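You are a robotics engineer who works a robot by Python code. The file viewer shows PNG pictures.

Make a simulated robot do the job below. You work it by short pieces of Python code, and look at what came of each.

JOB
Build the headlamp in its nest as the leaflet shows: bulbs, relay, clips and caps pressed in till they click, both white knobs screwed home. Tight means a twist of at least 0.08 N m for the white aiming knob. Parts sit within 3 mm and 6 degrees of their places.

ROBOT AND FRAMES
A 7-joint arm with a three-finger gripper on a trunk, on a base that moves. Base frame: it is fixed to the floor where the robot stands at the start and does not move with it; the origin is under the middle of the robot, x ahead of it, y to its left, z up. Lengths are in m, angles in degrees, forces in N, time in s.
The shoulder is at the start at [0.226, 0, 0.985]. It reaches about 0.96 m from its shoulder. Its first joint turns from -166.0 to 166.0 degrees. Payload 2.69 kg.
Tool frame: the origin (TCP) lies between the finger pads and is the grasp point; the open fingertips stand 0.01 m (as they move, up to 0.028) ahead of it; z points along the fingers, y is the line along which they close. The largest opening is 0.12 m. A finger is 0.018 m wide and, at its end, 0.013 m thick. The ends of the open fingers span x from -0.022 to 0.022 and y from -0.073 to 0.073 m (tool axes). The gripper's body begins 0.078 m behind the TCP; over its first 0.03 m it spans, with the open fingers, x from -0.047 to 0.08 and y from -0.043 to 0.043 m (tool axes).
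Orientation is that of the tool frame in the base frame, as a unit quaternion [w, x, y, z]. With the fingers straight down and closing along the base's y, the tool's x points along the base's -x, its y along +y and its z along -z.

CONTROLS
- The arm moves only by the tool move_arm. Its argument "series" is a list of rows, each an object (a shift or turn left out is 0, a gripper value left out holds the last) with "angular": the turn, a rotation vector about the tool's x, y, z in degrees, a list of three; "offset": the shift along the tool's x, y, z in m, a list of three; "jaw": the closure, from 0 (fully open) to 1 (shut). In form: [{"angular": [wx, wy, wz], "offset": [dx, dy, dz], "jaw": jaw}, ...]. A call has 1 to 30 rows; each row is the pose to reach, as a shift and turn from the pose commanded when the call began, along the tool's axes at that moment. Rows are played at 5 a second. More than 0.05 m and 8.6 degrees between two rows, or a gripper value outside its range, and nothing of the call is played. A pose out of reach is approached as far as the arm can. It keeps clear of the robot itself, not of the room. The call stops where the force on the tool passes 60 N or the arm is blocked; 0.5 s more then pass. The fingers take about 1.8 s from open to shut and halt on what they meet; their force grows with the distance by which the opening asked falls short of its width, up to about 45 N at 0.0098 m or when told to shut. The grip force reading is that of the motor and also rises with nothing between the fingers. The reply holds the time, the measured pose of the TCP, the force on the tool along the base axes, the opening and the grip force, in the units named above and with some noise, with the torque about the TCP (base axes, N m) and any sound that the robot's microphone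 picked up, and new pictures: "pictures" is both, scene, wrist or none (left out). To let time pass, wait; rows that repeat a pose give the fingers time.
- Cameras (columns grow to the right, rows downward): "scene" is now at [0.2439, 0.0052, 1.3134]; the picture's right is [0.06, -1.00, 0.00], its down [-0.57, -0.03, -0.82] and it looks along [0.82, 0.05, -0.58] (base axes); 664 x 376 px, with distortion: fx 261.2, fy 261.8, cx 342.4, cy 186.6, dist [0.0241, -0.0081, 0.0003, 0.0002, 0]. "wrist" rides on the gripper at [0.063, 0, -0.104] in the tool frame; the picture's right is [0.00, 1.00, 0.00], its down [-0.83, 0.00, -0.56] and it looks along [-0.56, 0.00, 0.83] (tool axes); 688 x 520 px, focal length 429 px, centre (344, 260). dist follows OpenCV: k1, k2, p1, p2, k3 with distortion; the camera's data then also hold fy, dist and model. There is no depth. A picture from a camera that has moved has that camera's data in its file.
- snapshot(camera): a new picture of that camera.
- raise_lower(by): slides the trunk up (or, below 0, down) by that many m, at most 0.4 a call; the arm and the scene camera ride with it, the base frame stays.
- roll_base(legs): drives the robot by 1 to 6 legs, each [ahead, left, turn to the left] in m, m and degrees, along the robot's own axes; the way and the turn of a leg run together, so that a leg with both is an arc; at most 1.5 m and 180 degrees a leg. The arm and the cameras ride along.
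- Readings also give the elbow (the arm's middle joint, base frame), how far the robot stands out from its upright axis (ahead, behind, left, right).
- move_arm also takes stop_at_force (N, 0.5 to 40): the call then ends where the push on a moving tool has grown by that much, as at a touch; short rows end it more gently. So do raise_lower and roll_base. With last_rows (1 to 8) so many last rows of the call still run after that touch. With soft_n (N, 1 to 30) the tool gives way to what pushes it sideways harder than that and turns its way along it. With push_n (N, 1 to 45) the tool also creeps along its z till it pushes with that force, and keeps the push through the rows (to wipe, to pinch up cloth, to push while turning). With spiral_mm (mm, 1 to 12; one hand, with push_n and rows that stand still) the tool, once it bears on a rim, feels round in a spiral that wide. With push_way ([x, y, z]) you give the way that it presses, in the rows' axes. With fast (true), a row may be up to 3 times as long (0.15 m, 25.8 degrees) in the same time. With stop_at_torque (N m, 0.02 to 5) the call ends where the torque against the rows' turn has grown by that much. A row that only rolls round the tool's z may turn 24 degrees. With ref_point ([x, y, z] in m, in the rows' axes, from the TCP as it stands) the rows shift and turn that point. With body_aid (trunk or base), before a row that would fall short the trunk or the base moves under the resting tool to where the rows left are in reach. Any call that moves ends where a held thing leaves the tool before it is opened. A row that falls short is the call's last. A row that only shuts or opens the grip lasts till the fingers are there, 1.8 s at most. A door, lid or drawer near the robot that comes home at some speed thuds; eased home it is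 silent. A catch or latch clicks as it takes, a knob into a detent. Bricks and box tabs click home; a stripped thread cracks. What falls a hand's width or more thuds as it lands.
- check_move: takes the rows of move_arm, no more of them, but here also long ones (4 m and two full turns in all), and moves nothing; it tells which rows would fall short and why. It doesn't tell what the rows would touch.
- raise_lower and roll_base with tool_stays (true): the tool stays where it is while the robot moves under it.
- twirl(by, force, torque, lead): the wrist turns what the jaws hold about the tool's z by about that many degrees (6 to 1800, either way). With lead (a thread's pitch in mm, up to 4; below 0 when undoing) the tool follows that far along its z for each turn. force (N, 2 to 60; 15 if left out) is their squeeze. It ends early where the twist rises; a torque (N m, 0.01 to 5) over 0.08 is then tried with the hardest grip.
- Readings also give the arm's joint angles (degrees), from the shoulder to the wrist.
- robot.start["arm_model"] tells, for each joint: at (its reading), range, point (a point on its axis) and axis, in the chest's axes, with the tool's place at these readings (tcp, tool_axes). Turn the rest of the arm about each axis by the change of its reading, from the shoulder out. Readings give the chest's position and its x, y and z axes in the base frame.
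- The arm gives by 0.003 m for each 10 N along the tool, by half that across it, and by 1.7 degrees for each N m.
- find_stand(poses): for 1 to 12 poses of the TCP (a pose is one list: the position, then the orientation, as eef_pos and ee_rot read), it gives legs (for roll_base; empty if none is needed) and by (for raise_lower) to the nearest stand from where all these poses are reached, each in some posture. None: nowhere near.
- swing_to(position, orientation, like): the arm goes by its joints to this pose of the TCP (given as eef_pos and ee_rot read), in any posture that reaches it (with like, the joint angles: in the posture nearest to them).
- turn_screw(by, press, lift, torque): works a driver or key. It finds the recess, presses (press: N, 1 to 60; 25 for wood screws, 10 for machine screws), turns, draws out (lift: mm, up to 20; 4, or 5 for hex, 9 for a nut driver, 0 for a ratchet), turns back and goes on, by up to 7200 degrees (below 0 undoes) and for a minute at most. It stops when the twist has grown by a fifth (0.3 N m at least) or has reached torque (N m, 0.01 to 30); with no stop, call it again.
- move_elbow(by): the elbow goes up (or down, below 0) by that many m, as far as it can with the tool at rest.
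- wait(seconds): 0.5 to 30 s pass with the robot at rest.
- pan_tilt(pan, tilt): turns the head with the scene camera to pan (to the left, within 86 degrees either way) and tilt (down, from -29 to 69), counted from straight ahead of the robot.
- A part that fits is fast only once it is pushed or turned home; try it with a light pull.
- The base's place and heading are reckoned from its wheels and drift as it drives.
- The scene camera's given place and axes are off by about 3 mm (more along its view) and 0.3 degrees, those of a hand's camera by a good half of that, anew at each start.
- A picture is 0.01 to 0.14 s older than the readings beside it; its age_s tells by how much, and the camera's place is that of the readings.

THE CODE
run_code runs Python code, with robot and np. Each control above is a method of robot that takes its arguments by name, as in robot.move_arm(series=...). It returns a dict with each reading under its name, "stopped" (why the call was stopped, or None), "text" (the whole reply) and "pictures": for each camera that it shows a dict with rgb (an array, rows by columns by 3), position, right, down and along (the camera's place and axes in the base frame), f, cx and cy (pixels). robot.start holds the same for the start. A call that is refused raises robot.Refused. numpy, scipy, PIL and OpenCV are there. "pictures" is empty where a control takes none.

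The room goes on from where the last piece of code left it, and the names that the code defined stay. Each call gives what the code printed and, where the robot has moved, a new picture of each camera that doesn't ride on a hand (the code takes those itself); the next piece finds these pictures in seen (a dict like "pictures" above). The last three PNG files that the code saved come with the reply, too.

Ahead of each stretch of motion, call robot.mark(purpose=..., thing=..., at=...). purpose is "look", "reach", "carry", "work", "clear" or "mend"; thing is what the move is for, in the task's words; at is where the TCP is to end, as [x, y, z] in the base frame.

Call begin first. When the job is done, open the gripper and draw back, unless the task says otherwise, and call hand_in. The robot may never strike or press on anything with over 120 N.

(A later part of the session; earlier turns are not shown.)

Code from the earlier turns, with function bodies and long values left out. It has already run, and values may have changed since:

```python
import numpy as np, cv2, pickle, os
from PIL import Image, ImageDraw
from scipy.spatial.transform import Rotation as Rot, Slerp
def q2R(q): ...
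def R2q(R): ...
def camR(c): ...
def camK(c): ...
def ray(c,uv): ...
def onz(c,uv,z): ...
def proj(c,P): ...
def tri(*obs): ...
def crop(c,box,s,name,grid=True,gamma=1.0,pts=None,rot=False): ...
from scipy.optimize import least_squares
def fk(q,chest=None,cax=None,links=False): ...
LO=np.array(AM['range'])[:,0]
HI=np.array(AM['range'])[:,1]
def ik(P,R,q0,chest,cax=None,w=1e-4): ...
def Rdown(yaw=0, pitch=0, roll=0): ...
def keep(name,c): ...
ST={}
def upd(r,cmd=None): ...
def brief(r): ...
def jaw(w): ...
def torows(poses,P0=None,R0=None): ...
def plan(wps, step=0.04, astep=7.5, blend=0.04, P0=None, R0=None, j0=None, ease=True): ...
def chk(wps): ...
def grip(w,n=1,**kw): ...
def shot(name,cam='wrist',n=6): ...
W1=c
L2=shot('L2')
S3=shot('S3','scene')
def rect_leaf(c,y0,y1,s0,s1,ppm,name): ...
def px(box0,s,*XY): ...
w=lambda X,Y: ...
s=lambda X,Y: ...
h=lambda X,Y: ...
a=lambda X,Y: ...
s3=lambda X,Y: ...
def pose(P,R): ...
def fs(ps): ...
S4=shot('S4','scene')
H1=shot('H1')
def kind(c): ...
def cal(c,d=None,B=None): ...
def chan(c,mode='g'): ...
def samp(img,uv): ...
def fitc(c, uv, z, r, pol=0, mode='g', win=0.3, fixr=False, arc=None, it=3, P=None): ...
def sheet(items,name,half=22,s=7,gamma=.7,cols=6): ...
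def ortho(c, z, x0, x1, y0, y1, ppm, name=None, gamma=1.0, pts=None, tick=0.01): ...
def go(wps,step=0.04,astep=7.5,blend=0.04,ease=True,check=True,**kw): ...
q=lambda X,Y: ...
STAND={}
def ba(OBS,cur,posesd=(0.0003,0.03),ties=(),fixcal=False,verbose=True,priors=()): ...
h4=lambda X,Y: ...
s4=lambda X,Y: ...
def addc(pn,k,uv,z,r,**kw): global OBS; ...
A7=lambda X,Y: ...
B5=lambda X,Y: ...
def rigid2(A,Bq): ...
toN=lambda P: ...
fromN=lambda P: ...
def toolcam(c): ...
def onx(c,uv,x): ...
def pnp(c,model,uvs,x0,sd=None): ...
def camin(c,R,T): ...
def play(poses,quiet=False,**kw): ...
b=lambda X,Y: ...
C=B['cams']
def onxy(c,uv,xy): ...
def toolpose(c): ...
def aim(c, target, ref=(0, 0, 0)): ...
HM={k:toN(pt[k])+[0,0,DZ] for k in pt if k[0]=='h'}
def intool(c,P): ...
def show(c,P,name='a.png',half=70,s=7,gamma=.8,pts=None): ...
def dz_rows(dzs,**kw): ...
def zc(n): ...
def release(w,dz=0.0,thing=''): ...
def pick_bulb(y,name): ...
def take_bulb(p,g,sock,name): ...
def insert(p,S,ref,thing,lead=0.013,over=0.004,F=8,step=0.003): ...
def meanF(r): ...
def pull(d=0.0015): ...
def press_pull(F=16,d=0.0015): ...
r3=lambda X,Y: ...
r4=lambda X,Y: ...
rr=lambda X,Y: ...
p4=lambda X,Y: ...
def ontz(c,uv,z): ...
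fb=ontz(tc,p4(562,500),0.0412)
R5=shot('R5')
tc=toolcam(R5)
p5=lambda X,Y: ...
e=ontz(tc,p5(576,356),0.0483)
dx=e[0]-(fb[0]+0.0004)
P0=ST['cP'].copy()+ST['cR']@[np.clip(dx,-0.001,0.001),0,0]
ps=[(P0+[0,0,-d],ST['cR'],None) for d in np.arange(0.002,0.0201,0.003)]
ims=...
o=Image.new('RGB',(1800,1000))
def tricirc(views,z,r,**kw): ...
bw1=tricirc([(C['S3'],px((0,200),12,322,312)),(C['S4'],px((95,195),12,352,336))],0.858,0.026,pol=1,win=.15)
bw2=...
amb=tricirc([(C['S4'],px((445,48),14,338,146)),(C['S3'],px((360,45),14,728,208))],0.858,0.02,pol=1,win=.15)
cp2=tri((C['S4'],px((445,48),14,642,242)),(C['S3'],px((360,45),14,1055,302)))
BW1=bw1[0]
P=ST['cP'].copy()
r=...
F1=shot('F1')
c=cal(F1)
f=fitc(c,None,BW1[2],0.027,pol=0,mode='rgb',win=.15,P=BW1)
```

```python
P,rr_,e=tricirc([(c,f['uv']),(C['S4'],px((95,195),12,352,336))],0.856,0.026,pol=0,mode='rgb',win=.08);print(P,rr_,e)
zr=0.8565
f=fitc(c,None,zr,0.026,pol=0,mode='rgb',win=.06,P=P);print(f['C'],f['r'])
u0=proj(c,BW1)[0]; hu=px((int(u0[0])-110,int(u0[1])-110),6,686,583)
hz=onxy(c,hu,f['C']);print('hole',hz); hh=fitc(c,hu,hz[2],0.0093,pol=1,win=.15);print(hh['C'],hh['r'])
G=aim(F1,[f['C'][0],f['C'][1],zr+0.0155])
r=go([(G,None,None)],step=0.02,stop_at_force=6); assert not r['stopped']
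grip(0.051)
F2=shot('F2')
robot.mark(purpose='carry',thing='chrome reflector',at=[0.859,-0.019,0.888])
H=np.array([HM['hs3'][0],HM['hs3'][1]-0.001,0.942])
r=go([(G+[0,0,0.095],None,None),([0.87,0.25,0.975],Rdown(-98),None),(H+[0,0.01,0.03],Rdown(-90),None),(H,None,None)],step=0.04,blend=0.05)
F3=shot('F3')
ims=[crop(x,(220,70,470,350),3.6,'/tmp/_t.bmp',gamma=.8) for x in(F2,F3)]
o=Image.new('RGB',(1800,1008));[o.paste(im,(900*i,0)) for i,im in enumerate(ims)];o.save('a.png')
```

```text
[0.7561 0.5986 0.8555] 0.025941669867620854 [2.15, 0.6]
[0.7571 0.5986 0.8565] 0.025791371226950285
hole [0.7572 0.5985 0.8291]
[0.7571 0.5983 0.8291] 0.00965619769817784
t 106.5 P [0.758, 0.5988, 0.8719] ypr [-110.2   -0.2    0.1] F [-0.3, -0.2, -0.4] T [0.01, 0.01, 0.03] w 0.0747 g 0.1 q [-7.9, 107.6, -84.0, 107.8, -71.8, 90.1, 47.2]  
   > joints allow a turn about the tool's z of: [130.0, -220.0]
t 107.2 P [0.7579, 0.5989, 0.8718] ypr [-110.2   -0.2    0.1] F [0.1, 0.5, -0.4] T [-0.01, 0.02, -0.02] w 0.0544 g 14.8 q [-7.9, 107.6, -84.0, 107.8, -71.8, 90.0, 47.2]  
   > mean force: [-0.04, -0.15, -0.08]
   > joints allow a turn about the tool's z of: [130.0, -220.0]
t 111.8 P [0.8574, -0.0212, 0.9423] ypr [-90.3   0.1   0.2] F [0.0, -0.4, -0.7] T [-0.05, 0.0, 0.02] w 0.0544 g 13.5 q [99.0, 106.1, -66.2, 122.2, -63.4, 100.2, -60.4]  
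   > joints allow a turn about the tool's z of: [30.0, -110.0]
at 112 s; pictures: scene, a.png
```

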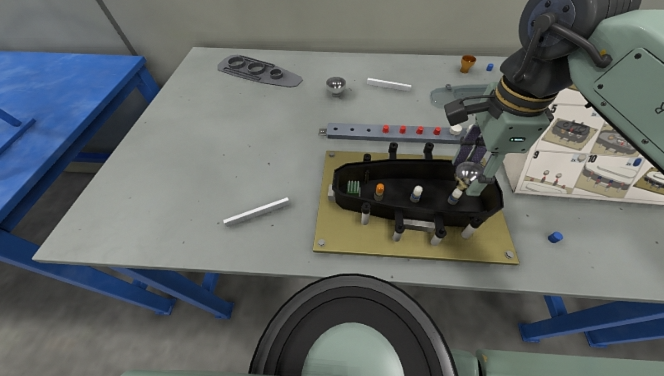

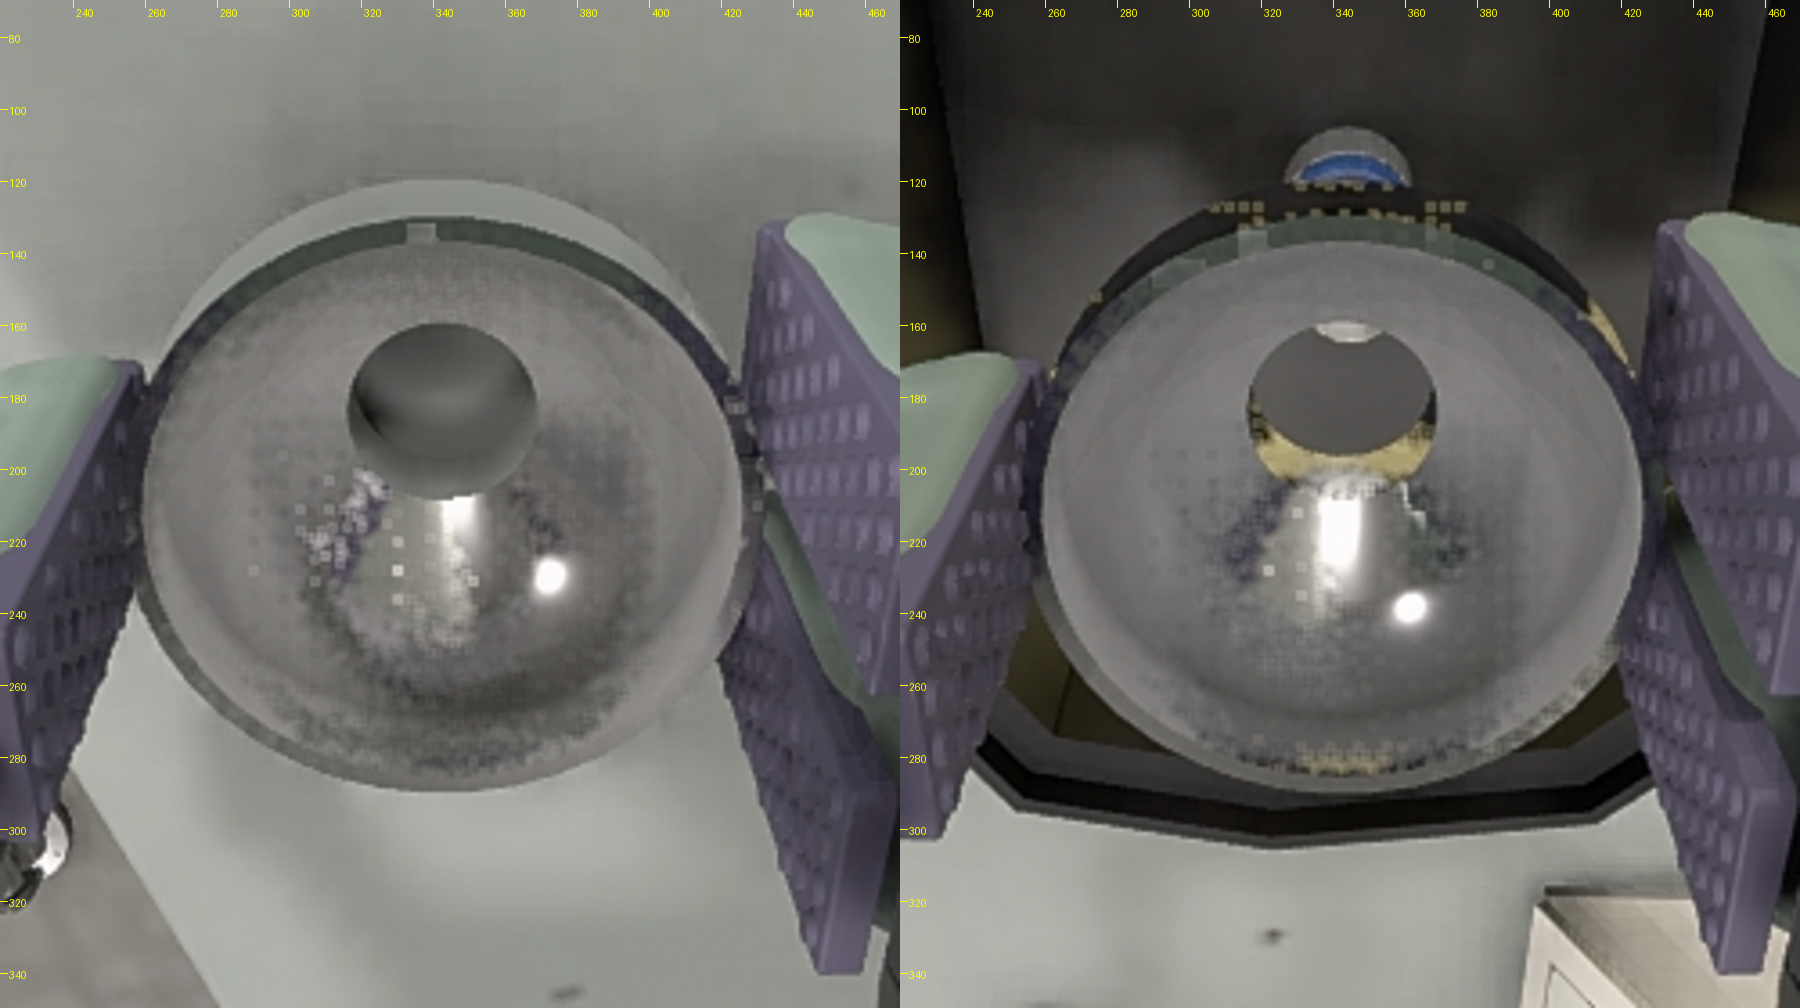

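```python
tc=toolcam(F2); pf=lambda X,Y:px((220,70),3.6,X,Y)
for z in(0.013,0.015,0.017):
    f=fitc(tc,pf(442,490),z,0.0257,mode='rgb',win=.05);fo=fitc(tc,f['uv'],z,0.0277,mode='rgb',win=.04); print(z,f['C'],f['r'],fo['C'],fo['r'])
for z in(0.040,0.042,0.044):
    g=fitc(tc,pf(442,410),z,0.0095,mode='rgb',win=.12); print(z,g['C'],g['r'])
c=cal(F3)
col=fitc(c,None,0.845,0.0086,pol=-1,mode='blue',arc=(50,130),win=.2,P=HM['hs3'],fixr=True);so=fitc(c,None,0.834,0.009,pol=-1,arc=(30,150),win=.2,P=HM['hs3'],fixr=True)
print(col['C'],so['C'],intool(F3,col['C']),intool(F3,so['C']),toolpose(F3)[0])
crop(F3,(300,90,390,220),9,'a.png',pts=np.r_[col['out'],so['out']])
```

```text
0.013 [ 0.0054 -0.0001  0.013 ] 0.02531341511879302 [0.0047 0.0001 0.013 ] 0.02754838194390693
0.015 [ 0.0044 -0.      0.015 ] 0.02568499341263451 [ 0.0032 -0.0005  0.015 ] 0.027460980012523017
0.017 [ 0.0039 -0.      0.017 ] 0.025734744918612357 [ 0.0037 -0.0001  0.017 ] 0.02761868120305897
0.04 [-0.0003 -0.0001  0.04  ] 0.009540071870012568
0.042 [-0.0011 -0.0001  0.042 ] 0.009673201432301664
0.044 [-0.002  -0.0001  0.044 ] 0.009806337637741571
[ 0.8583 -0.0177  0.845 ] [ 0.86   -0.0193  0.834 ] [0.0012 0.0007 0.0973] [-0.0004  0.0023  0.1083] [ 0.8571 -0.0191  0.9423]
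at 112 s; pictures: a.png
```

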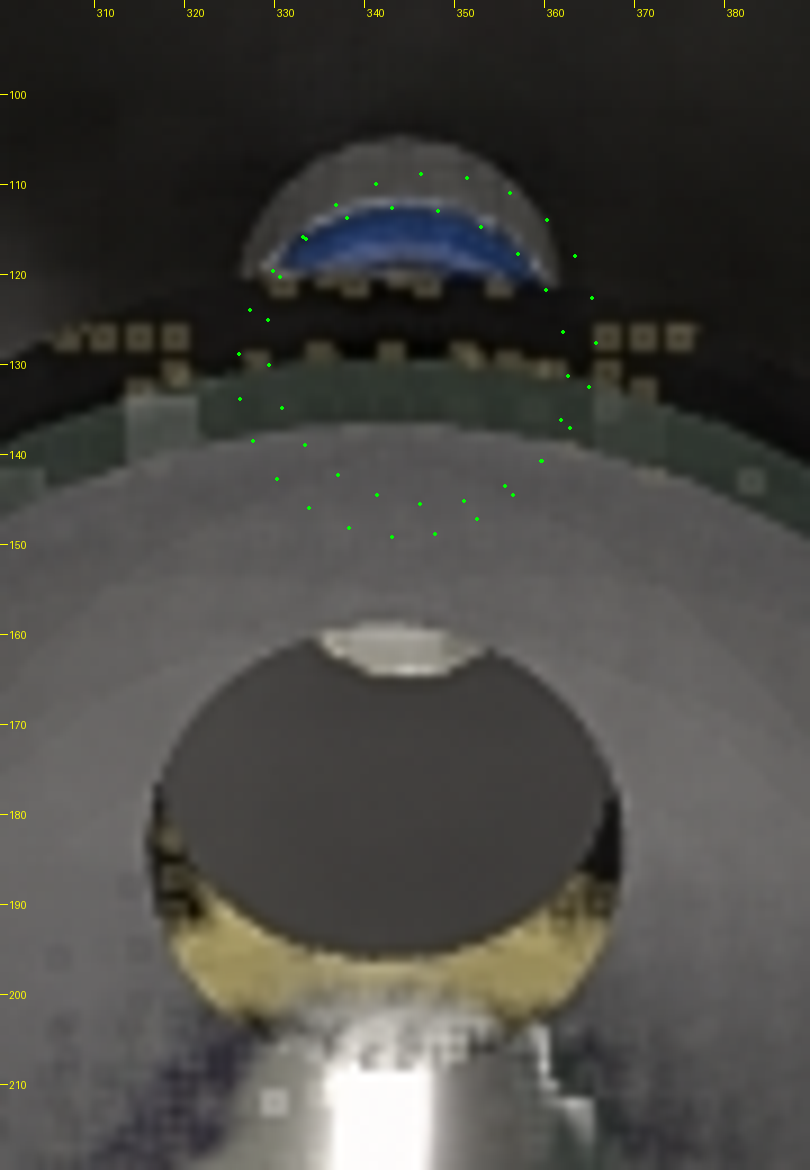

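```python
for z in(0.013,0.015,0.017):
    a1,a2=ontz(tc,pf(442,241),z),ontz(tc,pf(442,773),z); b1,b2=ontz(tc,pf(442,217),z),ontz(tc,pf(442,792),z)
    f=fitc(tc,None,z,(a1[0]-a2[0])/2,mode='rgb',win=.04,P=(a1+a2)/2); print(z,(a1+a2)/2,(a1[0]-a2[0])/2,(b1+b2)/2,(b1[0]-b2[0])/2,f['C'],f['r'])
so=fitc(c,px((300,90),9,400,300),0.834,0.009,pol=-1,arc=(35,145),win=.2,fixr=True);print(so['C'],intool(F3,so['C']))
tc3=toolcam(F3)
for z in(0.052,0.054):
    g=fitc(tc3,px((300,90),9,385,800),z,0.0095,mode='rgb',win=.15,arc=(110,250),fixr=True); print('lower bore edge',z,g['C'],g['res'])
```

```text
0.013 [ 0.0007 -0.0001  0.013 ] 0.02534922105586895 [ 0.0005 -0.0001  0.013 ] 0.027396008865823156 [ 0.0004 -0.      0.013 ] 0.025483999351556513
0.015 [-0.0004 -0.0001  0.015 ] 0.0257850793839983 [-0.0006 -0.0001  0.015 ] 0.027867059972102017 [-0.0007 -0.      0.015 ] 0.02592217508348566
0.017 [-0.0015 -0.0001  0.017 ] 0.026220937712127655 [-0.0017 -0.0001  0.017 ] 0.028338111078380888 [-0.0017 -0.      0.017 ] 0.026360350809985666
[ 0.8583 -0.0174  0.834 ] [0.0015 0.0006 0.1083]
lower bore edge 0.052 [-0.0035  0.0003  0.052 ] 0.5032413502494529
lower bore edge 0.054 [-0.0044  0.0002  0.054 ] 0.506316568787404
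at 112 s; pictures: none, as the robot has not moved
```

```python
S=(col['C']+so['C'])/2; S[2]=0.834
Pin=aim(F3,S,(0.0,-0.0001,0.053))
robot.mark(purpose='carry',thing='chrome reflector',at=list(Pin))
ps=[(Pin+[0,0,d],ST['cR'],None) for d in(0.05,0.044,0.038,0.032,0.026,0.021,0.017,0.013,0.009,0.005,0.002,-0.001,-0.004)]
r=play(ps,stop_at_force=4); print(Pin,ST['cP'])
F4=shot('F4');print(toolpose(F4)[0]);crop(F4,(220,70,470,350),4.5,'a.png',gamma=.8)
```

```text
t 115.1 P [0.8614, -0.018, 0.8878] ypr [-90.3  -0.    0.2] F [1.0, 1.1, 0.6] T [0.02, 0.06, 0.01] w 0.0544 g 13.9 q [99.0, 102.4, -72.4, 126.4, -69.6, 96.1, -59.0] STOP: stopped in row 13: the force on the tool changed by as much as was asked; the commanded pose now lies on the row's line, as far along as the tool got
   > joints allow a turn about the tool's z of: [60.0, -110.0]
   > stopped in row 13: the force on the tool changed by as much as was asked; the commanded pose now lies on the row's line, as far along as the tool got
[ 0.8604 -0.019   0.8867] [ 0.8604 -0.019   0.8878]
[ 0.8593 -0.0174  0.8886]
at 115 s; pictures: scene, a.png
```

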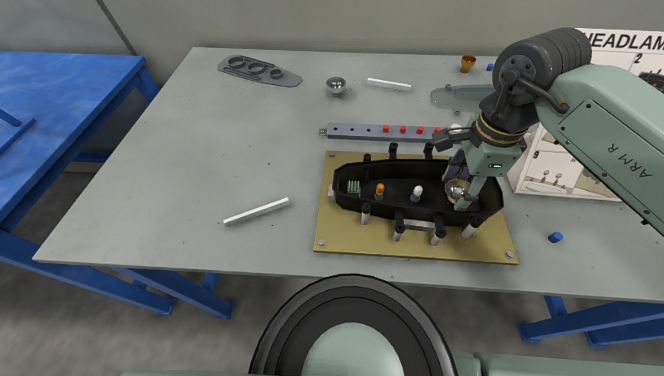

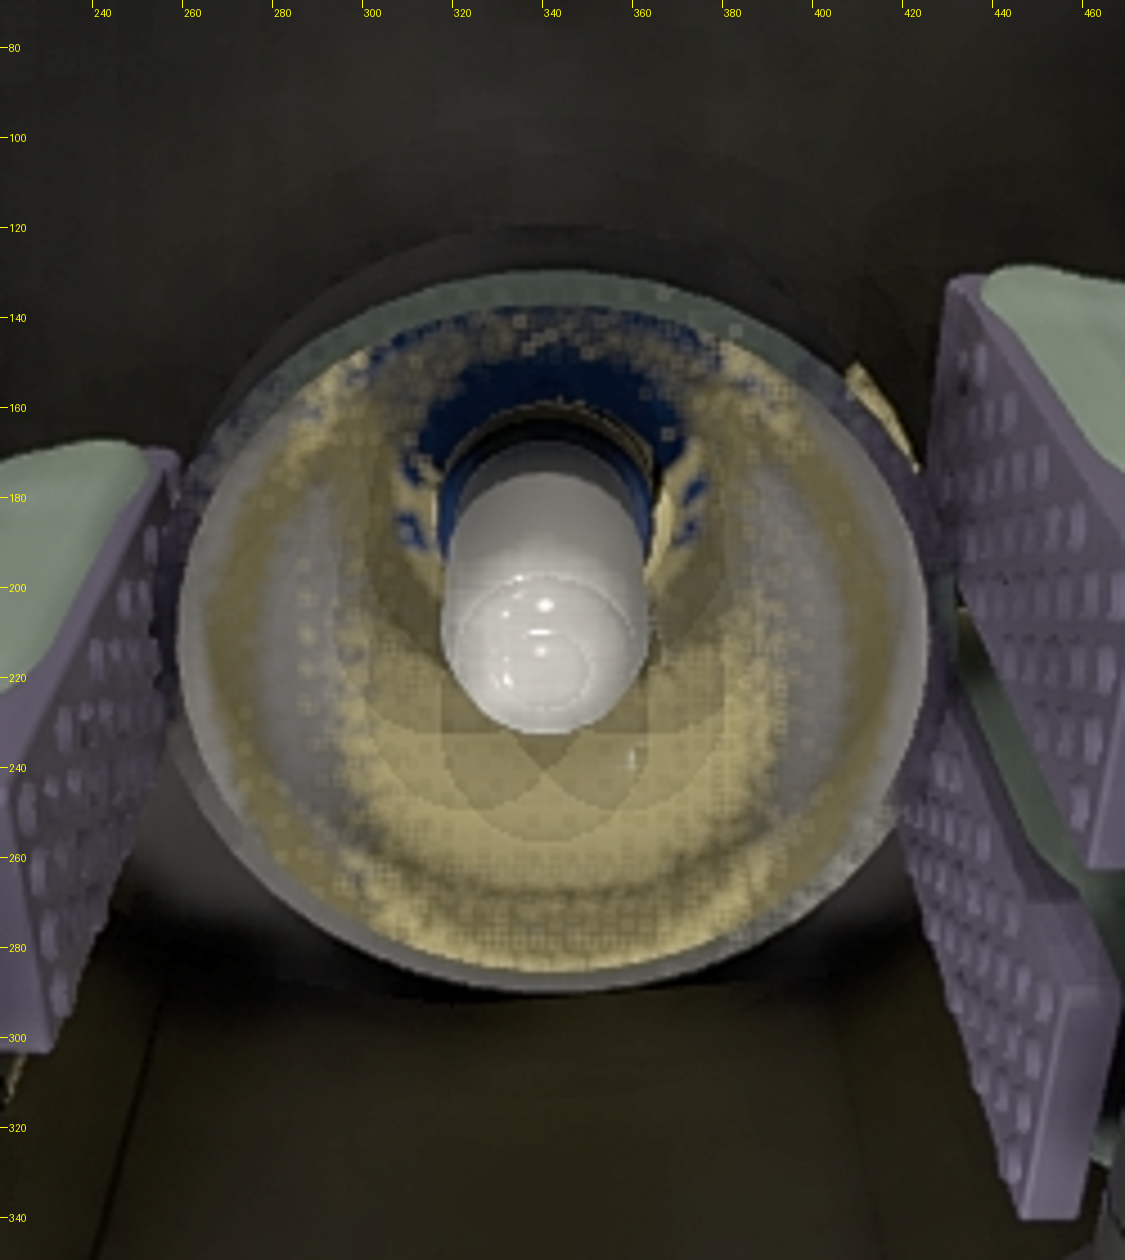

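```python
release(0.068,0,'chrome reflector')
BW2=bw2[0]
robot.mark(purpose='reach',thing='chrome reflector',at=[BW2[0],BW2[1],0.872])
P=ST['cP'].copy()
r=go([([P[0],P[1],0.955],None,None),([BW2[0]-0.03,BW2[1]-0.02,0.95],None,jaw(0.075)),([BW2[0],BW2[1],0.918],None,None)],step=0.04,blend=0.03)
print(r['elbow'])
F5=shot('F5');c=cal(F5)
zr=0.8572
f=fitc(c,None,zr,0.0257,mode='rgb',win=.15,P=BW2);f=fitc(c,None,zr,0.0257,mode='rgb',win=.05,P=f['C']);g=fitc(c,None,0.8305,0.0095,mode='rgb',win=.25,P=f['C']);print(f['C'],f['r'],f['res'],g['C'],g['r'])
show(c,BW2,'a.png',half=110,s=5,pts=np.r_[f['out'],g['out']])
```

```text
t 115.9 P [0.8614, -0.018, 0.8878] ypr [-90.3  -0.    0.2] F [0.2, -0.6, 0.1] T [-0.03, 0.0, 0.02] w 0.0677 g 0.0 q [99.0, 102.4, -72.4, 126.4, -69.6, 96.1, -59.0]  
   > mean force: [-0.15, 0.36, -0.32]
   > joints allow a turn about the tool's z of: [60.0, -110.0]
t 119.4 P [1.2176, 0.2498, 0.9182] ypr [-90.2  -0.2  -0.2] F [0.2, 0.4, 0.4] T [0.02, -0.04, 0.01] w 0.0747 g 0.1 q [18.4, 107.3, -93.7, 47.2, -74.5, 99.1, -60.0]  
   > joints allow a turn about the tool's z of: [240.0, -110.0]
[0.8939, 0.1046, 1.0902]
[1.2162 0.2508 0.8572] 0.025699929007571863 0.11795424712251978 [1.2161 0.2506 0.8305] 0.009565268320781075
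at 119 s; pictures: scene, a.png
```

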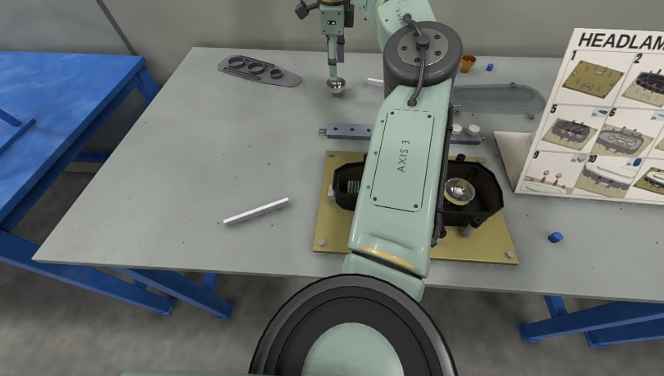

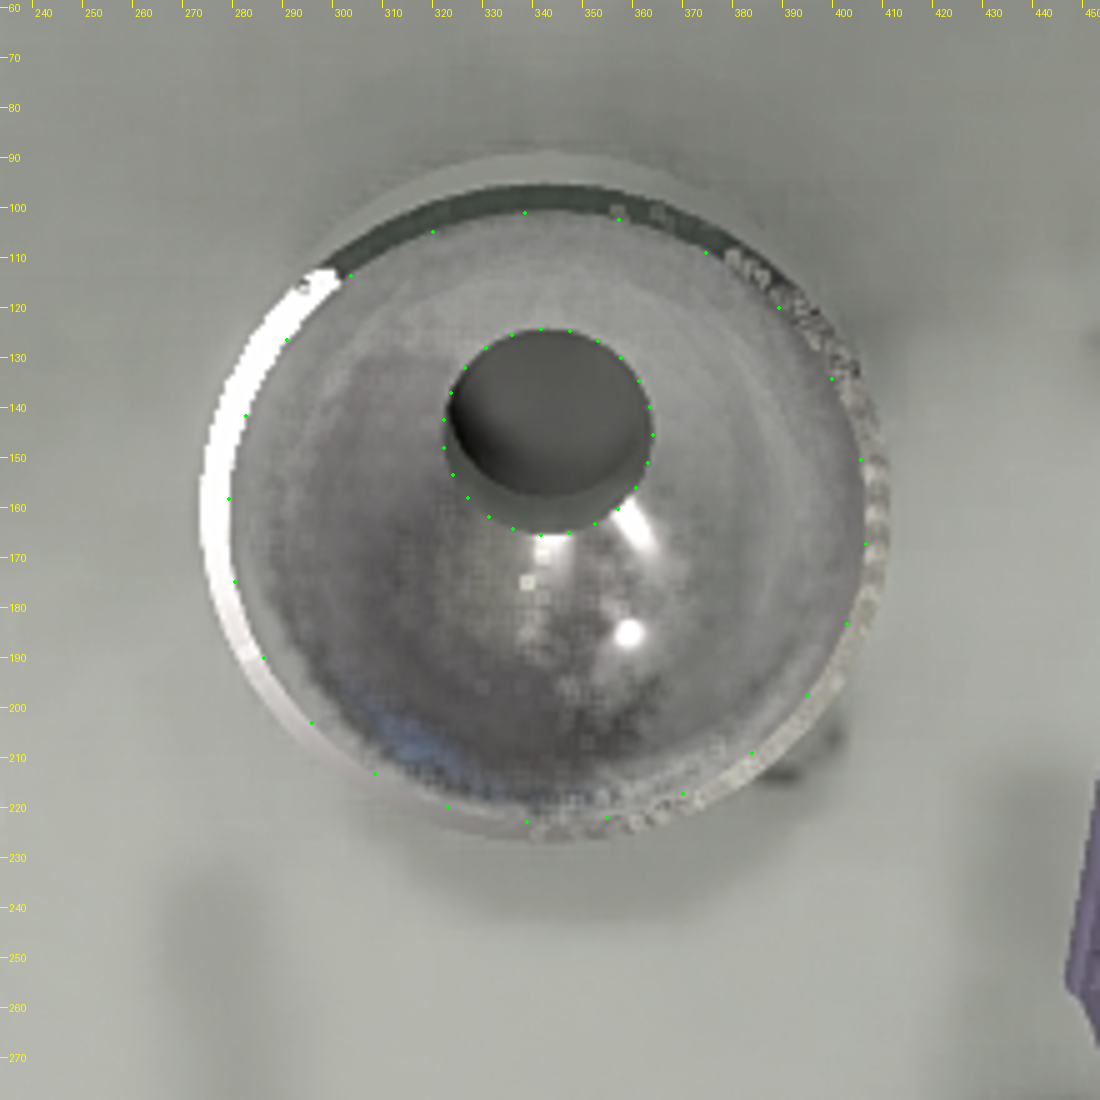

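```python
G=aim(F5,[f['C'][0],(f['C'][1]+g['C'][1])/2,0.872])
r=go([(G,None,None)],step=0.02,stop_at_force=6); assert not r['stopped']
grip(0.051)
F6=shot('F6')
robot.mark(purpose='carry',thing='chrome reflector',at=[0.859,0.057,0.888])
H=np.array([HM['hs2'][0]+0.001,HM['hs2'][1],0.944])
r=go([(G+[0,0,0.09],None,None),(H+[0.02,0.01,0.03],None,None),(H,None,None)],step=0.04,blend=0.04)
F7=shot('F7');c=cal(F7);tc=toolcam(F7)
fr=fitc(tc,None,0.0138,0.0256,mode='rgb',win=.08,P=[0,0]);gh=fitc(toolcam(F6),None,0.0405,0.0095,mode='rgb',win=.2,P=[0,0]);print(fr['C'],fr['r'],gh['C'],gh['r'])
col=fitc(c,None,0.845,0.0086,pol=-1,mode='blue',arc=(50,130),win=.25,P=HM['hs2'],fixr=True);so=fitc(c,None,0.834,0.009,pol=-1,arc=(35,145),win=.15,P=col['C'],fixr=True)
print(col['C'],so['C'],intool(F7,col['C']),intool(F7,so['C']))
crop(F7,(240,80,450,310),5,'a.png',pts=np.r_[col['out'],so['out'],fr['out'],gh['out']])
```

```text
t 121.7 P [1.215, 0.2493, 0.8726] ypr [-90.4  -0.1   0.1] F [-0.2, 0.7, 0.0] T [-0.01, -0.04, 0.02] w 0.0747 g 0.0 q [21.1, 104.2, -94.6, 53.1, -75.8, 94.8, -57.5]  
   > joints allow a turn about the tool's z of: [230.0, -110.0]
t 122.5 P [1.2152, 0.2494, 0.873] ypr [-90.3  -0.1   0.1] F [0.2, -0.7, -0.5] T [-0.01, -0.01, -0.01] w 0.0543 g 14.0 q [21.1, 104.2, -94.6, 53.0, -75.8, 94.8, -57.5]  
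   > mean force: [-0.28, 0.01, -0.11]
   > joints allow a turn about the tool's z of: [230.0, -110.0]
t 125.7 P [0.8612, 0.0577, 0.9441] ypr [-90.3  -0.1   0.1] F [-0.7, 1.4, -0.9] T [0.0, 0.01, -0.02] w 0.0543 g 13.6 q [90.6, 106.1, -63.0, 127.5, -60.4, 100.1, -46.1]  
   > joints allow a turn about the tool's z of: [30.0, -130.0]
[ 0.0013 -0.      0.0138] 0.025301582222438505 [ 0.0008 -0.      0.0405] 0.009402803776548358
[0.8569 0.0558 0.845 ] [0.8576 0.0563 0.834 ] [-0.0025 -0.0033  0.0986] [-0.0019 -0.0027  0.1096]
at 126 s; pictures: scene, a.png
```

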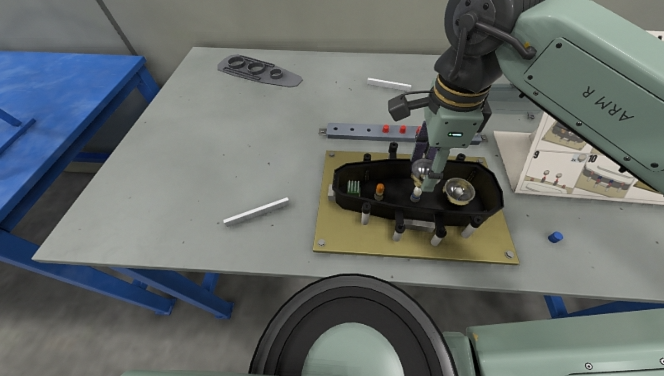

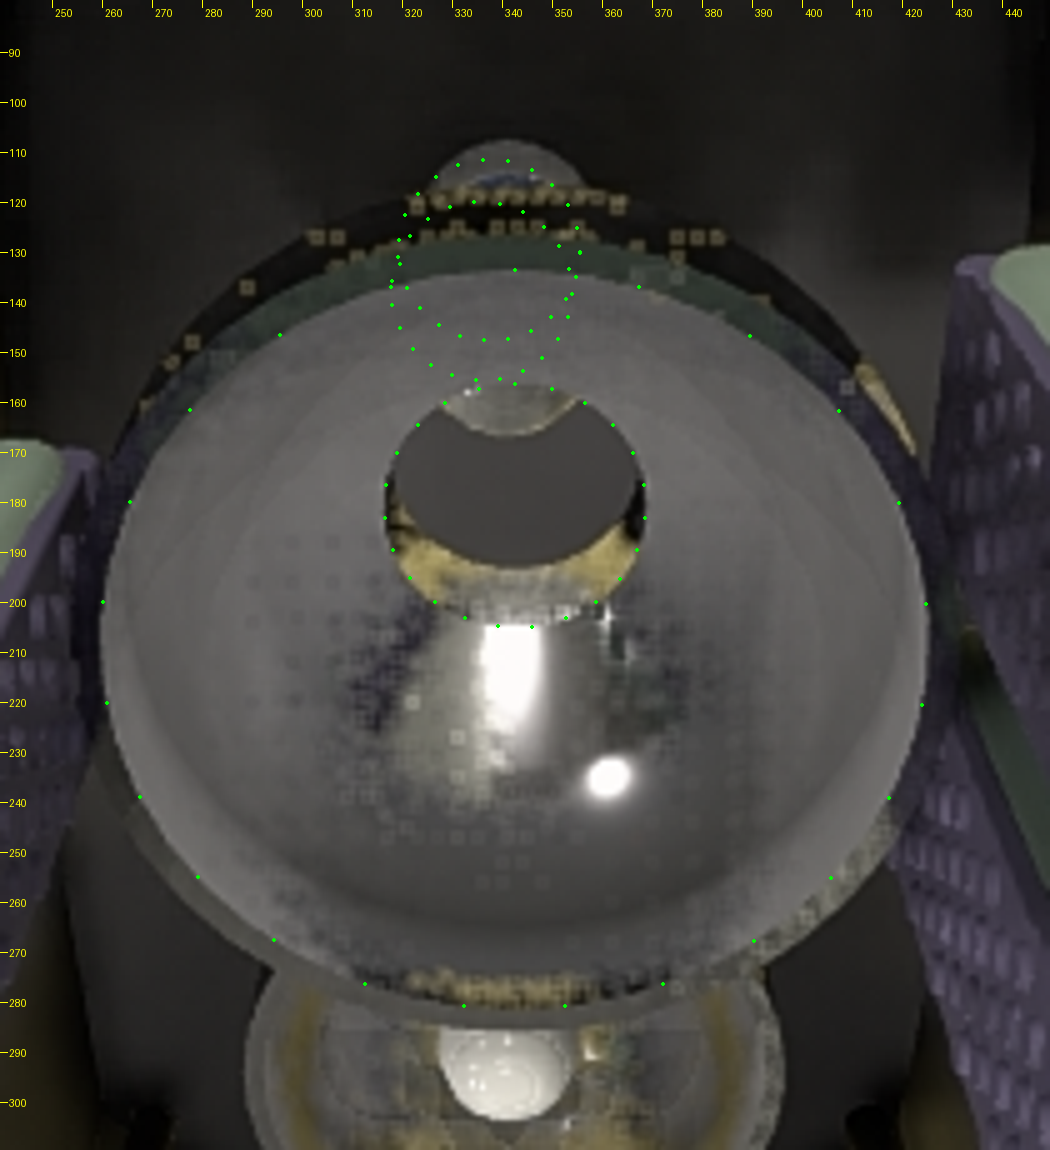

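```python
e=onz(c,px((240,80),5,507,139),0.834)-[0,0.009,0]
so=fitc(c,None,0.834,0.009,pol=-1,arc=(48,132),win=.12,P=e,fixr=True);print(e,so['C'],intool(F7,so['C']))
Pin=aim(F7,so['C'],(0.0009,0.0002,0.0535))
ps=[(Pin+[0,0,d],ST['cR'],None) for d in(0.05,0.044,0.038,0.032,0.026,0.021,0.017,0.013,0.009,0.005,0.002,-0.001,-0.004)]
r=play(ps,stop_at_force=4); print(Pin,ST['cP'])
F8=shot('F8');print(toolpose(F8)[0]);crop(F8,(220,70,470,400),4,'a.png',gamma=.8)
```

```text
[0.8593 0.0583 0.834 ] [0.8594 0.0581 0.834 ] [-0.0002 -0.0009  0.1096]
t 129.1 P [0.8587, 0.0577, 0.8887] ypr [-90.3  -0.1   0.1] F [-0.5, 0.7, -0.3] T [0.0, -0.03, 0.0] w 0.0543 g 13.4 q [91.2, 102.3, -69.5, 132.3, -67.0, 96.1, -44.9] STOP: stopped in row 13: the force on the tool changed by as much as was asked; the commanded pose now lies on the row's line, as far along as the tool got
   > joints allow a turn about the tool's z of: [60.0, -130.0]
   > stopped in row 13: the force on the tool changed by as much as was asked; the commanded pose now lies on the row's line, as far along as the tool got
[0.8589 0.056  0.8879] [0.8589 0.056  0.8887]
[0.8587 0.0576 0.8886]
at 129 s; pictures: scene, a.png
```

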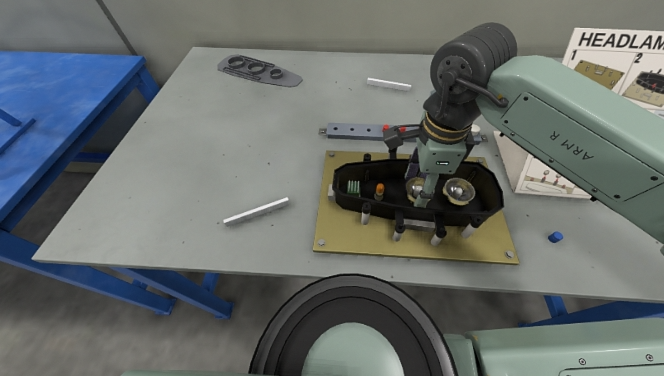

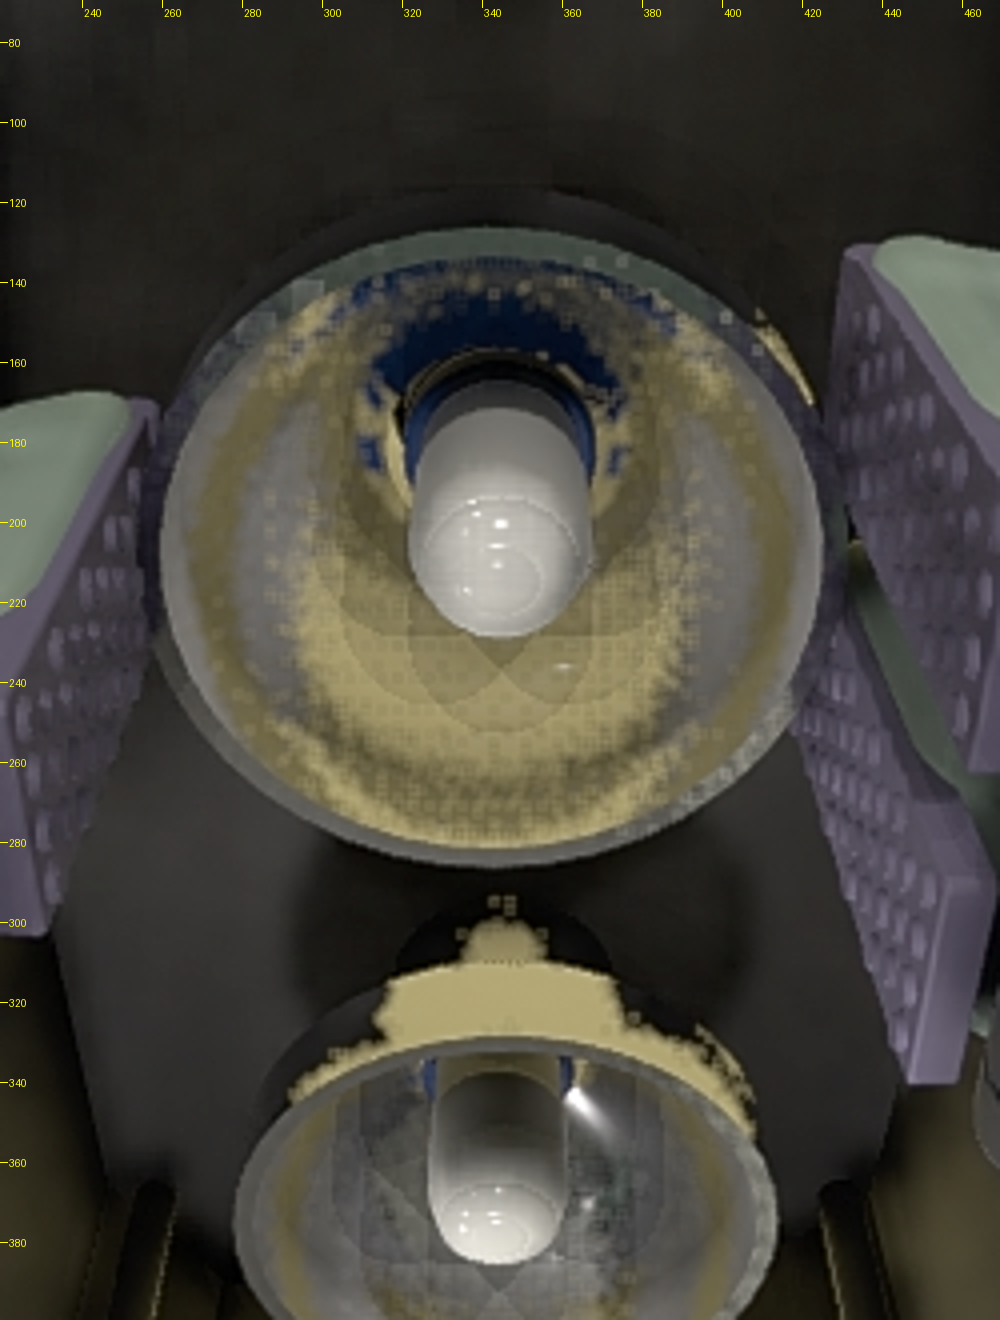

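```python
LBL=tri((C['N1'],q(513,672)),(C['N2'],q(536,767)),(C['S4'],s4(1718,662)))[0]
LTL=tri((C['S4'],(574.3,27.8)),(C['S3'],s3(1405,91)))[0]
LFT=tri((C['N1'],q(759,991)),(C['N2'],q(857,1016)),(C['S4'],s4(1546,169)))[0]
print(LBL,LTL,LFT)
lib8 = r'''
def segd(P,a,b):
    u=np.clip((P-a)@(b-a)/((b-a)@(b-a)),0,1); return np.linalg.norm(P-(a+u[:,None]*(b-a)),axis=1).min()
def leafpts():
    return np.array([LBL+(LTL-LBL)*u+[0,-v,0] for u in np.linspace(0,1,16) for v in np.linspace(0,0.42,15)])
def clear(qv,chest):
    P,R,L=fk(qv,chest,links=True); LP=leafpts()
    return min(segd(LP,L[1],L[3])-0.07,segd(LP,L[3],L[5])-0.065,segd(LP,L[5],P-0.08*R[:,2])-0.065),L[3]
def postures(P,R,chest,q3s=(-100,-80,-60,-40,-20,0,20,40),q0=None):
    out=[]
    for q3 in q3s:
        az=-np.degrees(np.arctan2(P[1]-chest[1],P[0]-chest[0]-0.1))
        g=np.array([az-q3*.25,110,q3,50,q3*.8,100,-40.]) if q0 is None else np.array(q0,float)
        def f(x):
            qq=np.r_[x[:2],q3,x[2:]]; p,r=fk(qq,chest); return np.r_[p-P,0.3*Rot.from_matrix(r@R.T).as_rotvec()]
        s=least_squares(f,np.delete(g,2),bounds=(np.delete(LO,2),np.delete(HI,2))); qq=np.r_[s.x[:2],q3,s.x[2:]]
        cl,el=clear(qq,chest); print(np.round(qq),'err',round(np.linalg.norm(s.fun),4),'leaflet',round(cl,3),'elbow',el.round(3)); out.append(qq)
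    return out
'''
open('lib8.py','w').write(lib8); exec(lib8)
chB=np.array([0.4555+0.205,0.178,1.033])
for z in(0.925,0.872): ps_=postures(np.array([1.363,-0.144,z]),Rdown(-90),chB); print()
```

```text
[ 0.8966 -0.1587  0.8205] [ 1.0437 -0.1606  1.083 ] [ 1.0858 -0.1625  0.8217]
[  50.  105. -100.   44.  -72.   94.  -97.] err 0.0 leaflet 0.031 elbow [ 1.012 -0.066  1.122]
[ 50.  97. -80.  44. -92. 102. -96.] err 0.0 leaflet 0.017 elbow [ 1.016 -0.072  1.085]
[  47.   90.  -60.   44. -113.  110.  -98.] err 0.0 leaflet 0.025 elbow [ 1.028 -0.065  1.05 ]
[  41.   85.  -40.   40. -135.  115. -104.] err 0.0066 leaflet 0.052 elbow [ 1.048 -0.042  1.03 ]
[  33.   87.  -20.   29. -158.  115. -113.] err 0.0165 leaflet 0.085 elbow [ 1.07  -0.01   1.045]
[  33.   85.    0.   30. -164.  115. -116.] err 0.0782 leaflet 0.068 elbow [ 1.064 -0.019  1.035]
[  31.   75.   20.   45. -164.  115. -120.] err 0.1797 leaflet 0.067 elbow [ 1.059 -0.017  0.97 ]
[  15.   85.   40.   40.  135.  115. -132.] err 0.0066 leaflet 0.147 elbow [1.103 0.061 1.03 ]

[  52.  101. -100.   48.  -75.   90.  -95.] err 0.0 leaflet 0.011 elbow [ 1.007 -0.079  1.097]
[ 52.  92. -80.  48. -95.  99. -94.] err 0.0 leaflet 0.008 elbow [ 1.01  -0.083  1.054]
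[  49.   84.  -60.   48. -115.  107.  -97.] err 0.0 leaflet 0.019 elbow [ 1.021 -0.072  1.014]
[  43.   78.  -40.   48. -136.  114. -102.] err 0.0 leaflet 0.048 elbow [ 1.036 -0.05   0.983]
[  35.   77.  -20.   40. -158.  115. -111.] err 0.0127 leaflet 0.086 elbow [ 1.061 -0.017  0.985]
[  33.   75.    0.   40. -164.  115. -116.] err 0.0773 leaflet 0.085 elbow [ 1.06  -0.016  0.975]
[  29.   62.   20.   61. -164.  115. -121.] err 0.1725 leaflet 0.098 elbow [1.048 0.008 0.893]
[  13.   78.   40.   48.  136.  114. -134.] err 0.0 leaflet 0.161 elbow [1.104 0.076 0.983]
at 129 s; pictures: none, as the robot has not moved
```

```python
for chB in(np.array([0.66,0.178,1.033]),np.array([0.68,0.22,1.033])):
    print(chB)
    for z in(0.925,0.872): ps_=postures(np.array([1.363,-0.144,z]),Rdown(-90),chB,q3s=(-100,-120,-135,-145),q0=[45,110,-120,45,-50,90,-100]); print()
```

```text
[0.66  0.178 1.033]
[  50.  105. -100.   43.  -72.   94.  -97.] err 0.0 leaflet 0.031 elbow [ 1.012 -0.066  1.122]
[  47.  112. -120.   43.  -53.   88. -101.] err 0.0 leaflet 0.057 elbow [ 1.014 -0.05   1.154]
[  43.  117. -135.   43.  -39.   84. -104.] err 0.0 leaflet 0.078 elbow [ 1.019 -0.033  1.172]
[  41.  119. -145.   43.  -31.   82. -107.] err 0.0 leaflet 0.091 elbow [ 1.024 -0.021  1.181]

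[  52.  101. -100.   47.  -75.   90.  -95.] err 0.0 leaflet 0.011 elbow [ 1.007 -0.078  1.096]
[  49.  109. -120.   47.  -56.   83.  -99.] err 0.0 leaflet 0.036 elbow [ 1.012 -0.061  1.134]
[  45.  114. -135.   47.  -41.   78. -103.] err 0.0 leaflet 0.059 elbow [ 1.019 -0.043  1.155]
[  42.  116. -145.   47.  -32.   76. -106.] err 0.0 leaflet 0.073 elbow [ 1.025 -0.029  1.166]

[0.68  0.22  1.033]
[  53.  105. -100.   41.  -73.   95. -102.] err 0.0 leaflet 0.055 elbow [ 1.02  -0.036  1.12 ]
[  50.  112. -120.   41.  -54.   88. -105.] err 0.0 leaflet 0.076 elbow [ 1.023 -0.022  1.149]
[  47.  116. -135.   41.  -40.   85. -109.] err 0.0 leaflet 0.095 elbow [ 1.028 -0.006  1.167]
[  44.  118. -145.   41.  -31.   83. -111.] err 0.0 leaflet 0.107 elbow [1.034 0.005 1.175]

[  55.  101. -100.   46.  -75.   91. -100.] err 0.0 leaflet 0.036 elbow [ 1.014 -0.049  1.095]
[  52.  108. -120.   46.  -56.   83. -103.] err 0.0 leaflet 0.057 elbow [ 1.019 -0.033  1.13 ]
[  48.  113. -135.   46.  -42.   79. -107.] err 0.0 leaflet 0.077 elbow [ 1.027 -0.017  1.15 ]
[  45.  115. -145.   46.  -32.   77. -110.] err 0.0 leaflet 0.09 elbow [ 1.034 -0.004  1.161]
at 129 s; pictures: none, as the robot has not moved
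```

```python
release(0.066,0,'chrome reflector')
r=upd(robot.raise_lower(by=0.05)); brief(r); print(r['chest position'],r['trunk travel left (down, up)'])
robot.mark(purpose='reach',thing='amber reflector',at=[1.363,-0.144,0.872])
assert ST['P'][2]>0.933
S10=shot('S10','scene');STAND['S10']=2
r=upd(robot.roll_base(legs=[[0.222,0.042,0]])); brief(r); print(r['robot x, y, heading'],r['chest position'],r['elbow'])
S11=shot('S11','scene');STAND['S11']=3;crop(S11,(0,0,664,376),3,'a.png')
```

```text
t 129.9 P [0.8583, 0.0555, 0.8901] ypr [-90.3  -0.1   0.1] F [-0.3, 0.5, -0.6] T [0.02, 0.01, 0.04] w 0.0659 g 0.1 q [91.3, 102.2, -69.6, 132.2, -67.1, 96.2, -45.1]  
   > mean force: [0.17, 0.19, -0.08]
   > joints allow a turn about the tool's z of: [60.0, -130.0]
t 131.2 P [0.8579, 0.0558, 0.9385] ypr [-90.3  -0.1   0.1] F [0.2, 0.8, 0.4] T [0.0, 0.02, -0.03] w 0.0659 g 0.0 q [91.4, 102.1, -69.6, 132.4, -67.1, 96.2, -45.1]  
[0.4557, 0.1767, 1.0332] [-0.61, 0.003]
t 133.1 P [1.0836, 0.1029, 0.939] ypr [-89.9  -0.    0. ] F [0.0, -1.0, 0.1] T [-0.03, 0.01, -0.02] w 0.0659 g 0.0 q [91.4, 102.2, -69.6, 132.4, -67.0, 96.2, -45.0]  
[0.5514, 0.2178, 0.5] [0.6799, 0.22, 1.0336] [0.8071, -0.128, 1.1219]
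at 133 s; pictures: scene, a.png
```

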